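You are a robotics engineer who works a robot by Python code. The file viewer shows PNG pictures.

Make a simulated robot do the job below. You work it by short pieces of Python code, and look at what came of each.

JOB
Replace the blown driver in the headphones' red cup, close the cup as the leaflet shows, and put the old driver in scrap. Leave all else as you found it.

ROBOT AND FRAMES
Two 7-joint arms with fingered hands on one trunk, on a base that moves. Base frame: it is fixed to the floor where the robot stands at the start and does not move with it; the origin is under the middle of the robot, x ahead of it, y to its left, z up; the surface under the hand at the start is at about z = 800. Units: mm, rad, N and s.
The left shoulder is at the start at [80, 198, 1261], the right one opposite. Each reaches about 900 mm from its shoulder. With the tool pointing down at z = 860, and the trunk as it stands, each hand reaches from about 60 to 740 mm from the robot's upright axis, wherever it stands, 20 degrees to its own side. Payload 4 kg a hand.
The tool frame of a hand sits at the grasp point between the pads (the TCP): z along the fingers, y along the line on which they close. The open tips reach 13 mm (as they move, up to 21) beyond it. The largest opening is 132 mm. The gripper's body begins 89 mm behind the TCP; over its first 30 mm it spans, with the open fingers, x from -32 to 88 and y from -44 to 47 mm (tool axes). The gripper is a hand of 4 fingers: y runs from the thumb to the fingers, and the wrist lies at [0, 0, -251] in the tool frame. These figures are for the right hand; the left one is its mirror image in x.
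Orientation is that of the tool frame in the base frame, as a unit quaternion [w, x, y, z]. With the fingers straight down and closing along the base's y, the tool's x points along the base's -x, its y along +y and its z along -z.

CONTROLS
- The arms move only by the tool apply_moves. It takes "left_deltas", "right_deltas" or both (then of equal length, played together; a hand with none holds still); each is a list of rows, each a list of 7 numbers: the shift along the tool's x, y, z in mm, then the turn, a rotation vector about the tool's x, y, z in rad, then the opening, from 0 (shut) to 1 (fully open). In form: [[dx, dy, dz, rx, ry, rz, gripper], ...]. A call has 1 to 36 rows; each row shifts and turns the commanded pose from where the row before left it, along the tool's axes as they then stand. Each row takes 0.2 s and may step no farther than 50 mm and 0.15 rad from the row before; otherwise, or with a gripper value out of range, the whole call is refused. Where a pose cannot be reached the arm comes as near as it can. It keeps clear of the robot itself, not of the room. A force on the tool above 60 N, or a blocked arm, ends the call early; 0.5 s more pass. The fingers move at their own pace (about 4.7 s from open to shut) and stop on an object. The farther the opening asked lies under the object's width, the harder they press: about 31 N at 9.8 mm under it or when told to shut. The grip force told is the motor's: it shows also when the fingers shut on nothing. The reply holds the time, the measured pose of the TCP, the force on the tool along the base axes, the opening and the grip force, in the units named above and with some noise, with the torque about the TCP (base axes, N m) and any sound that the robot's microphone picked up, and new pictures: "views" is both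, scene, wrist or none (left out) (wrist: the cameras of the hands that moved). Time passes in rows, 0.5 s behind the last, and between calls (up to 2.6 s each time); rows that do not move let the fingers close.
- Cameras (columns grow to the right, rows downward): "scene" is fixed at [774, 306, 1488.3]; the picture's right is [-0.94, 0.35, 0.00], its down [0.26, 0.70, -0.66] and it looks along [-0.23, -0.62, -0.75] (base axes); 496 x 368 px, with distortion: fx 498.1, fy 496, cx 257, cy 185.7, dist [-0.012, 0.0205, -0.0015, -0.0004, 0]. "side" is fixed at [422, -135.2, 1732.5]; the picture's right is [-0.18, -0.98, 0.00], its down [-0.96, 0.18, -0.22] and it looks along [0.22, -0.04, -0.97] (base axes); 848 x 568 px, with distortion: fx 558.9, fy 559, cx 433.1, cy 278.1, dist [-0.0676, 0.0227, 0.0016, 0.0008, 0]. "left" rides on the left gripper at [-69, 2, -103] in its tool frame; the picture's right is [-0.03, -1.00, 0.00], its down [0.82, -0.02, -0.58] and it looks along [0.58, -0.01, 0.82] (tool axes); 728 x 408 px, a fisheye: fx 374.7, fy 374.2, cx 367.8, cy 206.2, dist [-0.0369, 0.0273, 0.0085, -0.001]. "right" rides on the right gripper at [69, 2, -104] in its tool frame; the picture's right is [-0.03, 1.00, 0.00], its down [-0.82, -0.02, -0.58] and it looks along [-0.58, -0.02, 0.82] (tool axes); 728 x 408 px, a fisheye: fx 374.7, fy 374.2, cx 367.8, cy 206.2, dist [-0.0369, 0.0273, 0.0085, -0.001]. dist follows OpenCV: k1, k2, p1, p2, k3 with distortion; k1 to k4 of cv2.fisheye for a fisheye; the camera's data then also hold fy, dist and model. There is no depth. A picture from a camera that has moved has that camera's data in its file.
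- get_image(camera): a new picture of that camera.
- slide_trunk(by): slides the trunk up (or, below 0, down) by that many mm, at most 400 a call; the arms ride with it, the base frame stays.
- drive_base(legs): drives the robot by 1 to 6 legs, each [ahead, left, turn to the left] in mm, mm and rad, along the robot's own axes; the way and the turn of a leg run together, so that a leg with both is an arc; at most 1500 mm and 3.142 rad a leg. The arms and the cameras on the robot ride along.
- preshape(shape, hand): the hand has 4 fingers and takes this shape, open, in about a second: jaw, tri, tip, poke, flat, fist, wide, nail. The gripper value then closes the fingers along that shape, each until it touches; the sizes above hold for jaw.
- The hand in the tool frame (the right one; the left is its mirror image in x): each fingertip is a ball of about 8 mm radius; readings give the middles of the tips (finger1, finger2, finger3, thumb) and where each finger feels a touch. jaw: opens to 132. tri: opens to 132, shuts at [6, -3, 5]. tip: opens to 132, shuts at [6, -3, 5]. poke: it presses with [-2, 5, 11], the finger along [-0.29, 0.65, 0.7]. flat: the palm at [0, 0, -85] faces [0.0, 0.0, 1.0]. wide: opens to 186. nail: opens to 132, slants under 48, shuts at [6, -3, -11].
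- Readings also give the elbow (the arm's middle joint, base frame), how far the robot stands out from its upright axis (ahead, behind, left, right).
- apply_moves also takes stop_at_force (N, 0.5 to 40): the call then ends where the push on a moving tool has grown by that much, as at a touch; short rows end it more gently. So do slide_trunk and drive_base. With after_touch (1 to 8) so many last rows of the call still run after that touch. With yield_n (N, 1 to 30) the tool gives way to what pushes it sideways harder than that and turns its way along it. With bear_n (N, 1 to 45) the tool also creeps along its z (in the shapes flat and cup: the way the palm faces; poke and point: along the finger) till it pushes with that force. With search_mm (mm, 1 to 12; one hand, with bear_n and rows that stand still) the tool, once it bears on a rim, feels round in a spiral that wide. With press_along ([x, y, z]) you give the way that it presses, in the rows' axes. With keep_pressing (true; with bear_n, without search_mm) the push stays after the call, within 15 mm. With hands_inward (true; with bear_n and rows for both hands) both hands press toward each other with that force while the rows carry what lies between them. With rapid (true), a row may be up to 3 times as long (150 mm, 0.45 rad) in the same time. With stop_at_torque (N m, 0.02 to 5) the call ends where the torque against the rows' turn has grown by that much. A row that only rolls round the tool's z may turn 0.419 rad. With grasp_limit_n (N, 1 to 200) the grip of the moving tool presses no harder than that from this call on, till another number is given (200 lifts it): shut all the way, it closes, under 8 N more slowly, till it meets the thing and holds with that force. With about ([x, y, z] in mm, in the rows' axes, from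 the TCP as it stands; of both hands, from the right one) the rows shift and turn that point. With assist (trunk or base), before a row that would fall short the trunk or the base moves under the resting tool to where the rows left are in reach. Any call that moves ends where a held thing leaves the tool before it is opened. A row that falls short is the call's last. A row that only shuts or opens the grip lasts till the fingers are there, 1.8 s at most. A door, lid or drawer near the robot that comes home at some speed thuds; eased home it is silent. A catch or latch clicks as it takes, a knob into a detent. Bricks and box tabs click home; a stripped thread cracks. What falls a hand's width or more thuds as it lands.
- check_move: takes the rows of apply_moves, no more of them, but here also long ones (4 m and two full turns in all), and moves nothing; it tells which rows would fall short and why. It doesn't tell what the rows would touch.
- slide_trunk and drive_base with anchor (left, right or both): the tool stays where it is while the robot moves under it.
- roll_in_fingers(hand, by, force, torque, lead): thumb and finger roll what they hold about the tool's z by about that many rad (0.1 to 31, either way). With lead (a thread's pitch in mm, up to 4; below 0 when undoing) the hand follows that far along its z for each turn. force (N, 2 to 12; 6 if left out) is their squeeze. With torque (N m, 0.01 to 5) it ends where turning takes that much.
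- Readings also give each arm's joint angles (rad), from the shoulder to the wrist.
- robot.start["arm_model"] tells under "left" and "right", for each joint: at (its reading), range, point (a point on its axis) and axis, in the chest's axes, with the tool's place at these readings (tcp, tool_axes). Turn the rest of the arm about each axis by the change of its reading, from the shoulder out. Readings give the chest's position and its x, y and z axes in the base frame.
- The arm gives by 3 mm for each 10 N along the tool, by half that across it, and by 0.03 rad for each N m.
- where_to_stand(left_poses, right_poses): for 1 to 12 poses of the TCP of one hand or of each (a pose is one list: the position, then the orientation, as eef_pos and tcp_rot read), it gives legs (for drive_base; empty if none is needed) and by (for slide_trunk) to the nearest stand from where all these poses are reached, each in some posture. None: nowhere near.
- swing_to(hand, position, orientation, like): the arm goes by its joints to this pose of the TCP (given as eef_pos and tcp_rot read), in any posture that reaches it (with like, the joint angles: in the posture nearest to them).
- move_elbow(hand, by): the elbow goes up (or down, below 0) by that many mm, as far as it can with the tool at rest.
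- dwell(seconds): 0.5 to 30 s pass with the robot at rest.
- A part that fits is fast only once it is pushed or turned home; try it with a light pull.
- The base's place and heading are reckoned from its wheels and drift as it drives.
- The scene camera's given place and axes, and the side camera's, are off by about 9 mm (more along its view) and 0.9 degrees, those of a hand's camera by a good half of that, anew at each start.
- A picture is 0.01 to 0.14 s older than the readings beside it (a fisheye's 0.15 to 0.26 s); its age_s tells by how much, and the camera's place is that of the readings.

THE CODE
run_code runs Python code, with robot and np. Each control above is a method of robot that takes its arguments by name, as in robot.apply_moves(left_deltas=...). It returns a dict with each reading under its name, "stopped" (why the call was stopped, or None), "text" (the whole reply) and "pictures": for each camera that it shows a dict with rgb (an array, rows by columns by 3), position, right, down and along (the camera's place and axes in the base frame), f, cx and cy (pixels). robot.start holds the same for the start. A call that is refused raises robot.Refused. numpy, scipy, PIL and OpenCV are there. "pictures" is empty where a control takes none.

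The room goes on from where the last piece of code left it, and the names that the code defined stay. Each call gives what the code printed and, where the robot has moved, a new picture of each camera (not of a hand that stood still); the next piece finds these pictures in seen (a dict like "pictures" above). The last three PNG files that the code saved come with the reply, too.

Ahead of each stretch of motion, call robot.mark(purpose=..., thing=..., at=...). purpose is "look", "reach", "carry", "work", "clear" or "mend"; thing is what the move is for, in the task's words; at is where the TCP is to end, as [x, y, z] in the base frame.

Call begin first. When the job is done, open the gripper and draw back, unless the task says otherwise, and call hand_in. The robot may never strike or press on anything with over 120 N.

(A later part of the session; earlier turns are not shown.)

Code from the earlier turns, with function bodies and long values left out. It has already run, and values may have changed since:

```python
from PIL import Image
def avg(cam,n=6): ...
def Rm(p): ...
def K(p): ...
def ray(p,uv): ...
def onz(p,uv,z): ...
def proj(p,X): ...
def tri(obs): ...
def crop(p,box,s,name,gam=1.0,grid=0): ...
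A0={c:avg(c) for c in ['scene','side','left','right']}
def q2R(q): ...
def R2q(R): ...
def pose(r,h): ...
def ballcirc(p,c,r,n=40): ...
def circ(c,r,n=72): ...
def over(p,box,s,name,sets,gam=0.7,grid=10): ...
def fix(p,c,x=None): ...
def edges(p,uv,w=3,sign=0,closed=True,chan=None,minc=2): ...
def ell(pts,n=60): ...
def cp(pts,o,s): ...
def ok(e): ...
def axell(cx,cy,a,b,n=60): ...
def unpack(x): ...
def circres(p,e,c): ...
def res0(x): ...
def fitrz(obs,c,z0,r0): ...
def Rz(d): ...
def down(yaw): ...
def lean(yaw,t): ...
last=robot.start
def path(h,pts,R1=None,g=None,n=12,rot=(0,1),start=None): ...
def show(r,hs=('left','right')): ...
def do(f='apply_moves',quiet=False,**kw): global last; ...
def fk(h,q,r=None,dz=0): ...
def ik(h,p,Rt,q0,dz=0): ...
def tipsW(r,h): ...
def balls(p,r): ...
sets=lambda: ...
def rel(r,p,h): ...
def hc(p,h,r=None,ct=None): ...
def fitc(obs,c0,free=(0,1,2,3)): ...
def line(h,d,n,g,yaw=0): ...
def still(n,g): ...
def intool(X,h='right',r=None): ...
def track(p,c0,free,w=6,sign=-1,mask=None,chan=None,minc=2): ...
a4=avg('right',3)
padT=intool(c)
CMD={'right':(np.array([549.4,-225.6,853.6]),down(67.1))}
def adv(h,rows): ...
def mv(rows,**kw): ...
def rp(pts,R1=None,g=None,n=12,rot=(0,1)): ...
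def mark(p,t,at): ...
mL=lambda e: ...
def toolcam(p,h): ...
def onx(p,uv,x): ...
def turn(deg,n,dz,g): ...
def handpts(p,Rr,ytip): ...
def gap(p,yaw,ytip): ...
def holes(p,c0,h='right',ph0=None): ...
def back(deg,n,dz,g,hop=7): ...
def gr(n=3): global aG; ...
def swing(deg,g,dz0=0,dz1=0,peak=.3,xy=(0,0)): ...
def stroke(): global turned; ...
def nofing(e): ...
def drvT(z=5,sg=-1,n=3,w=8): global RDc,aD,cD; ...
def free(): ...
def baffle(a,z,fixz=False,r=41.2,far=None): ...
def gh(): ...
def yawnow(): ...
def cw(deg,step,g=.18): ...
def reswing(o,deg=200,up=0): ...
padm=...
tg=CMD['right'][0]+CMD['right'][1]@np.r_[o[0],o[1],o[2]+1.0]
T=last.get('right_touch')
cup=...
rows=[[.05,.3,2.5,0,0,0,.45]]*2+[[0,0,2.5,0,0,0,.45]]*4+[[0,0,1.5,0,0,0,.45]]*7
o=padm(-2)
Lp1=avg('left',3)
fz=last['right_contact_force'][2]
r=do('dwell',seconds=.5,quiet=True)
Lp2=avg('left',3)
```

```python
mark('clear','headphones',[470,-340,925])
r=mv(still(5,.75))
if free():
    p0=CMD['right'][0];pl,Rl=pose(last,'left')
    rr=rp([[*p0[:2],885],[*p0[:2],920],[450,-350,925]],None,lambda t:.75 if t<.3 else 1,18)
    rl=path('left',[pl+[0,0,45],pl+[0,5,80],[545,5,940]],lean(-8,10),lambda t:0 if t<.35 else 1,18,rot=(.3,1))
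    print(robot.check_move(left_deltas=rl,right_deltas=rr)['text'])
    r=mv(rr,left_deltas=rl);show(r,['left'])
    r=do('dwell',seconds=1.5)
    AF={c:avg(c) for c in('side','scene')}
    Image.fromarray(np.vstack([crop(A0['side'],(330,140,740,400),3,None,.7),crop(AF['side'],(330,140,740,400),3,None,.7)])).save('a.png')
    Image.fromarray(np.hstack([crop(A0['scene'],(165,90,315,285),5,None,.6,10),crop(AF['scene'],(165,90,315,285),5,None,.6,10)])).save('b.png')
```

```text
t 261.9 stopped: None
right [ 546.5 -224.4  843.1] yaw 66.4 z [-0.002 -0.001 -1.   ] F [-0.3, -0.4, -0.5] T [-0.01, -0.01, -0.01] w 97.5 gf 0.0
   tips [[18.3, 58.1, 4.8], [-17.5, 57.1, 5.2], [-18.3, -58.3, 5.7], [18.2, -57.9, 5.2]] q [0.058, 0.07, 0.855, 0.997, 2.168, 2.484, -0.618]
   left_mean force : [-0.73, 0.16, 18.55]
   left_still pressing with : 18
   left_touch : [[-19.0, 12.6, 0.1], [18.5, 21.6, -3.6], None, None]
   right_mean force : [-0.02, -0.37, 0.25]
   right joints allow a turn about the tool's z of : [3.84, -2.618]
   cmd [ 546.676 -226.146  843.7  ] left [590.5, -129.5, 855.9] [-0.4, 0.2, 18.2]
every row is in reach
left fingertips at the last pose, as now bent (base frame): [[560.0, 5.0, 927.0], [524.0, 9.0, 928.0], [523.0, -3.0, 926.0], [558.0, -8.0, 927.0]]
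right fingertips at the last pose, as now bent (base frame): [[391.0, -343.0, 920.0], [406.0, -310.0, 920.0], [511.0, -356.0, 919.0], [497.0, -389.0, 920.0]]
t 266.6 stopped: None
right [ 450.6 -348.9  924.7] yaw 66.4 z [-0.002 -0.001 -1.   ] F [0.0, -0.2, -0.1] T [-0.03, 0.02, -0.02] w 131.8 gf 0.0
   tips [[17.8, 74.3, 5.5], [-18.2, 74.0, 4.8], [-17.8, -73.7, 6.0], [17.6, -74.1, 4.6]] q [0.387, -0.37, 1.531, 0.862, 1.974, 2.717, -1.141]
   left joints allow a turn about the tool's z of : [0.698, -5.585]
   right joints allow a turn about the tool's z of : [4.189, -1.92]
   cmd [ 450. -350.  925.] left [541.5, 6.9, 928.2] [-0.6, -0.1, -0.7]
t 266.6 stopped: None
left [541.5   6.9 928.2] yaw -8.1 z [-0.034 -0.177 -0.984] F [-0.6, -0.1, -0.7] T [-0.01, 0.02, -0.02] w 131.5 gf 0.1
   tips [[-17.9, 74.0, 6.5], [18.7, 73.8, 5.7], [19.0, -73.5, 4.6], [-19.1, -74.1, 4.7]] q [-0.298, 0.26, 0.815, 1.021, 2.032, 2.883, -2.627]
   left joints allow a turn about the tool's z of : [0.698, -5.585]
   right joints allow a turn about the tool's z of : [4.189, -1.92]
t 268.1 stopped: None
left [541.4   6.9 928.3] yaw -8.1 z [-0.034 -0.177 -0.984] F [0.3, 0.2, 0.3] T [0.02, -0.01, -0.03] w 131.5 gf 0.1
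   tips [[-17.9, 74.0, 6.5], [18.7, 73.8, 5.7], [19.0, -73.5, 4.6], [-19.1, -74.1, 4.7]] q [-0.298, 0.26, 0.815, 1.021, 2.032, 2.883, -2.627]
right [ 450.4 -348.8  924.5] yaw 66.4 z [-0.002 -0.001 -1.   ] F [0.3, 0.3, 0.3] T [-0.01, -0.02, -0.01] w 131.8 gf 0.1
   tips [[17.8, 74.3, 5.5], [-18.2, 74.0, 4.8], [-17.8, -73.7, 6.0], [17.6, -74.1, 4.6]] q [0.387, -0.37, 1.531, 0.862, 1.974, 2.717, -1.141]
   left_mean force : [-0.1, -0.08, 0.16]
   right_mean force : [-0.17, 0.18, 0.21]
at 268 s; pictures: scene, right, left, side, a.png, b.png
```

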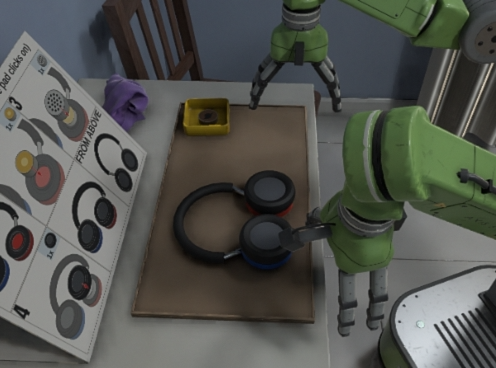

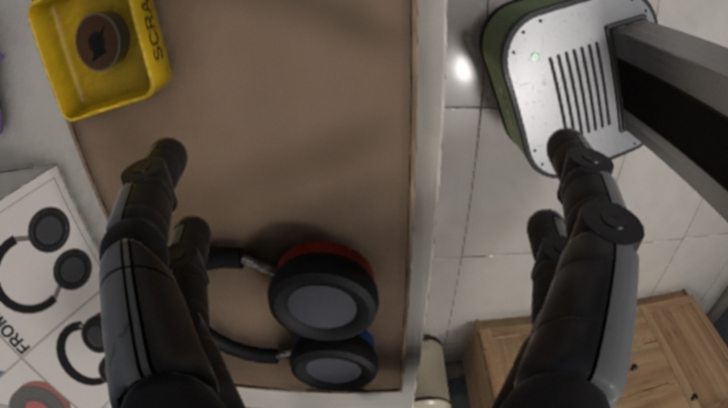

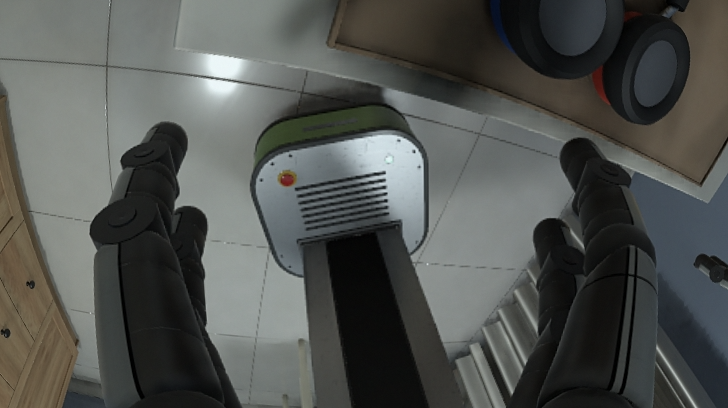

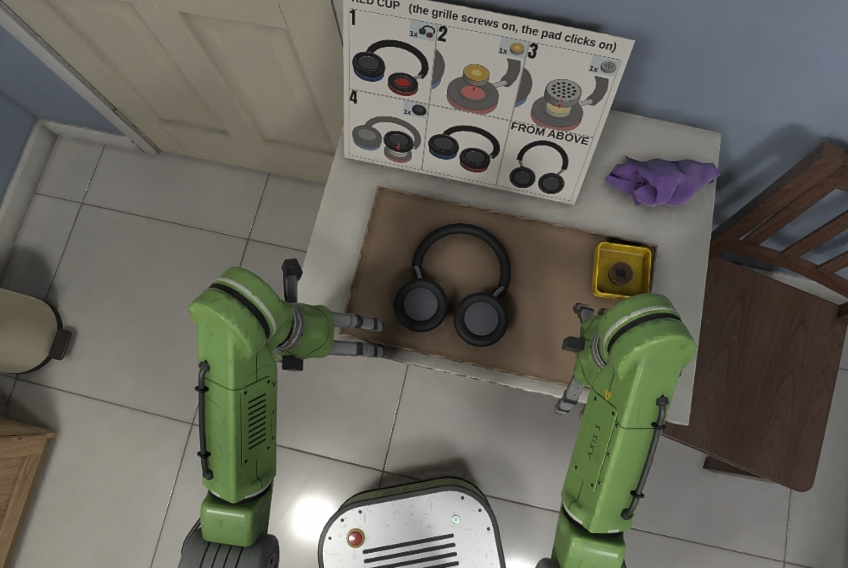

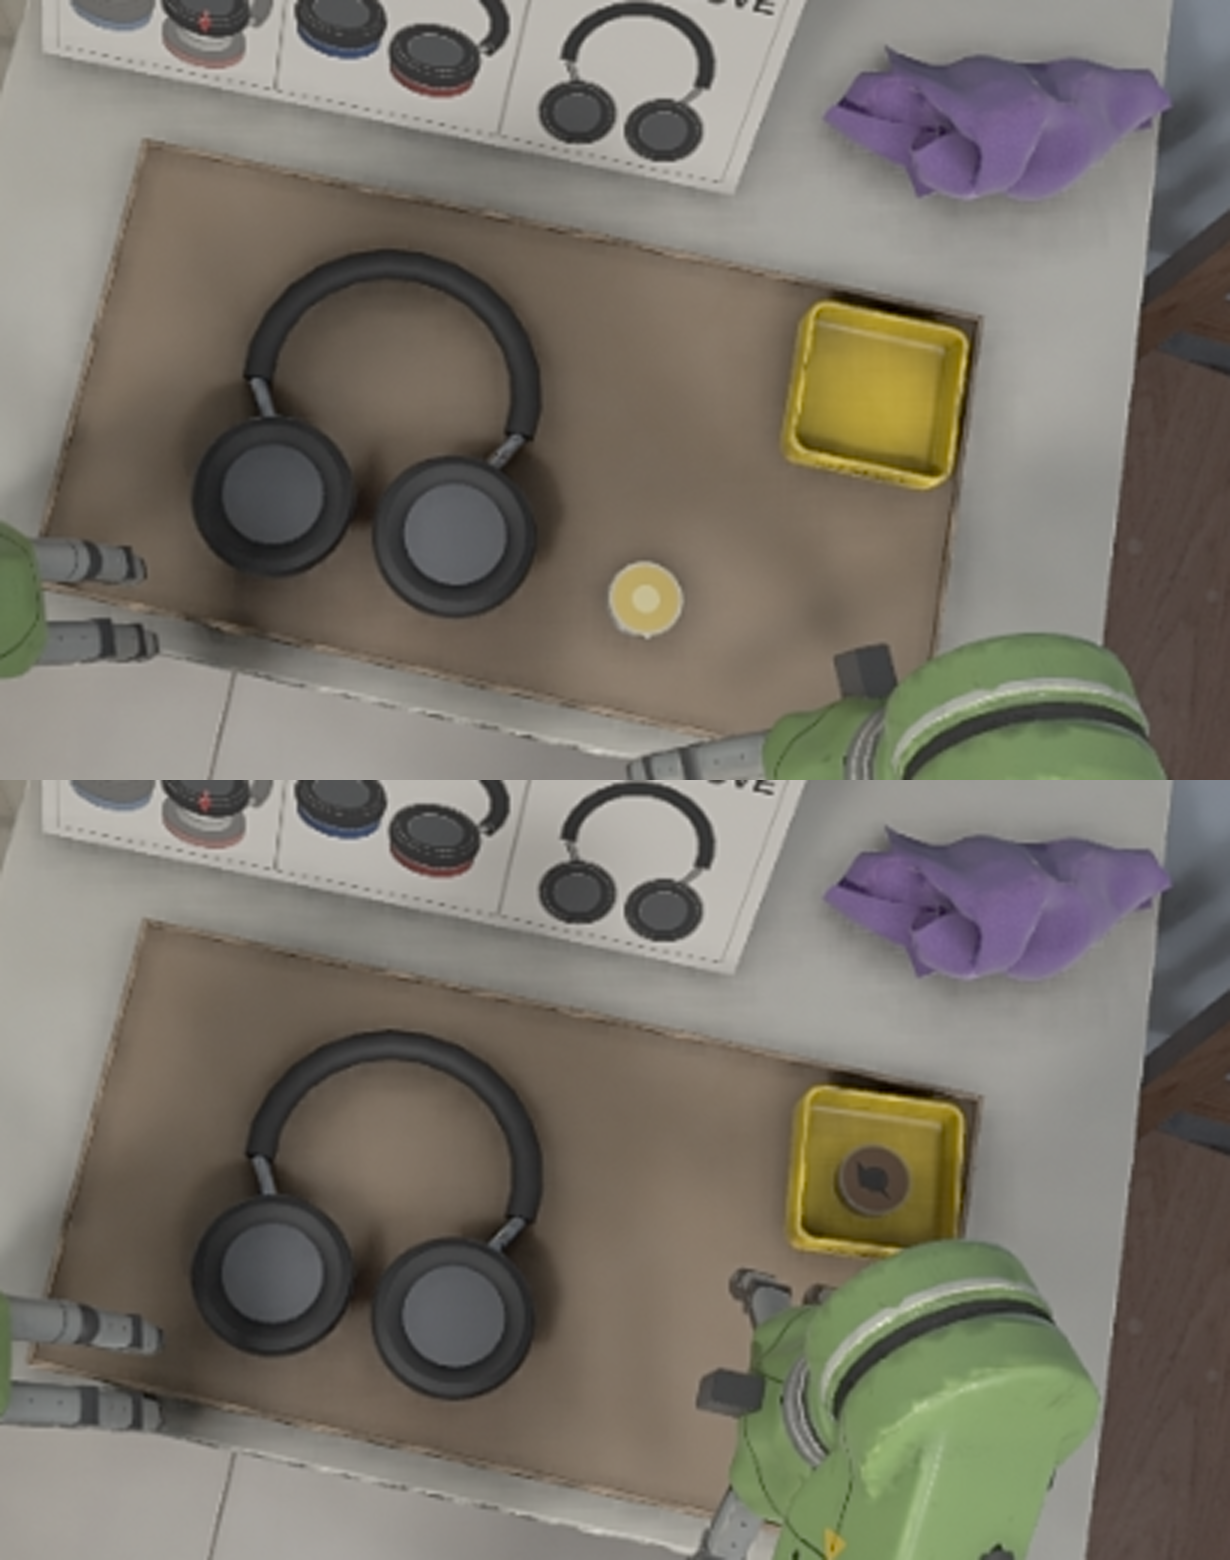

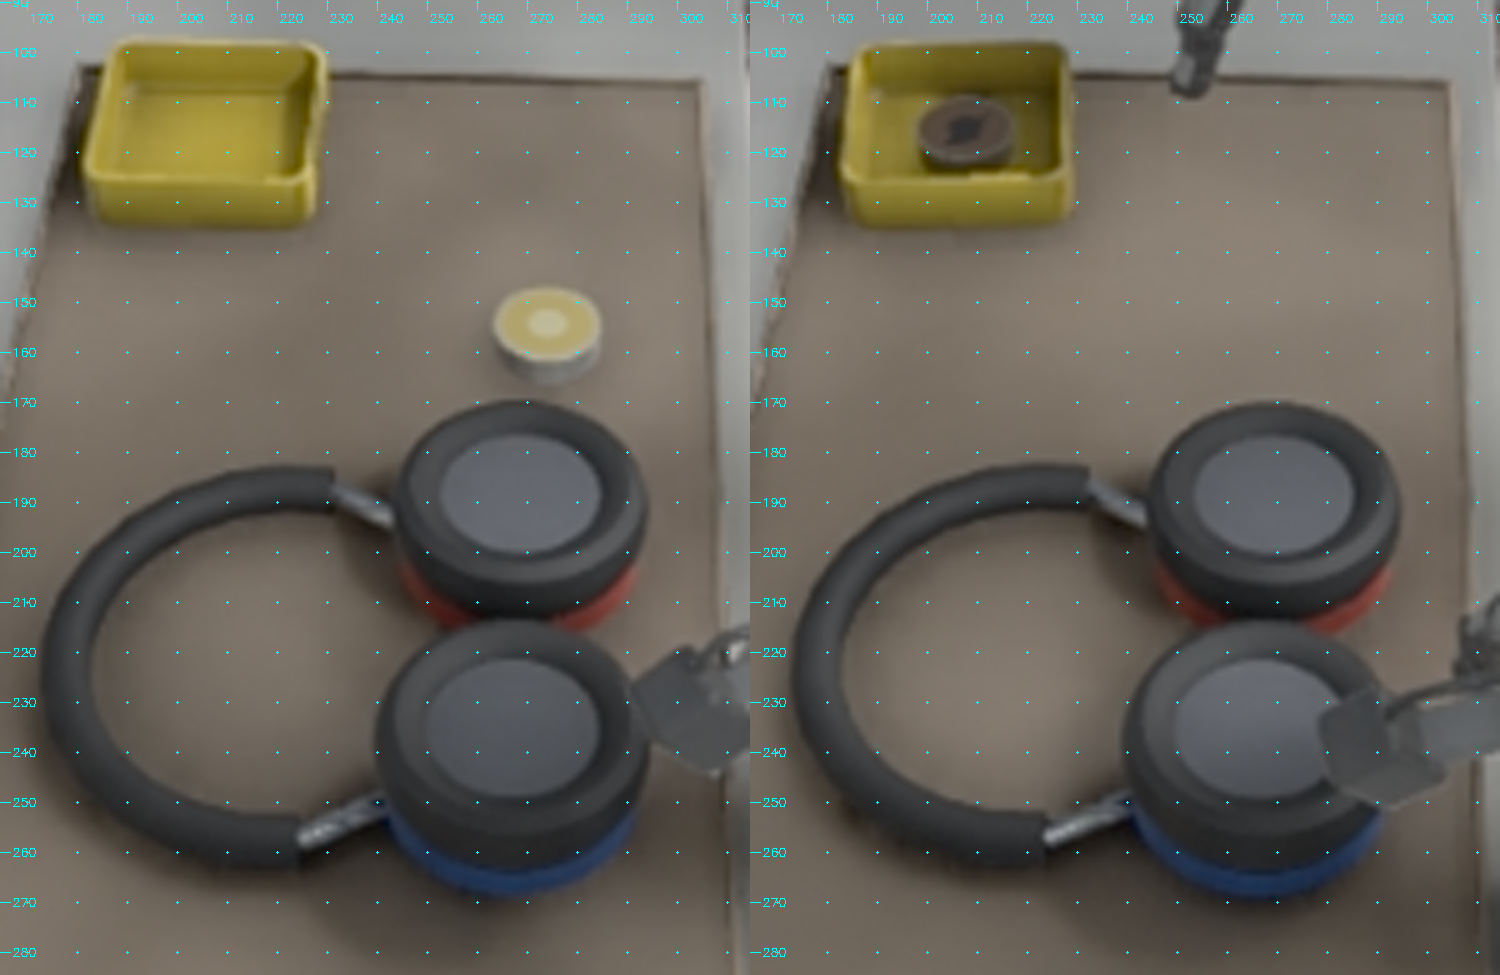

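Request:
hand_in()

```text
Handed in.
```

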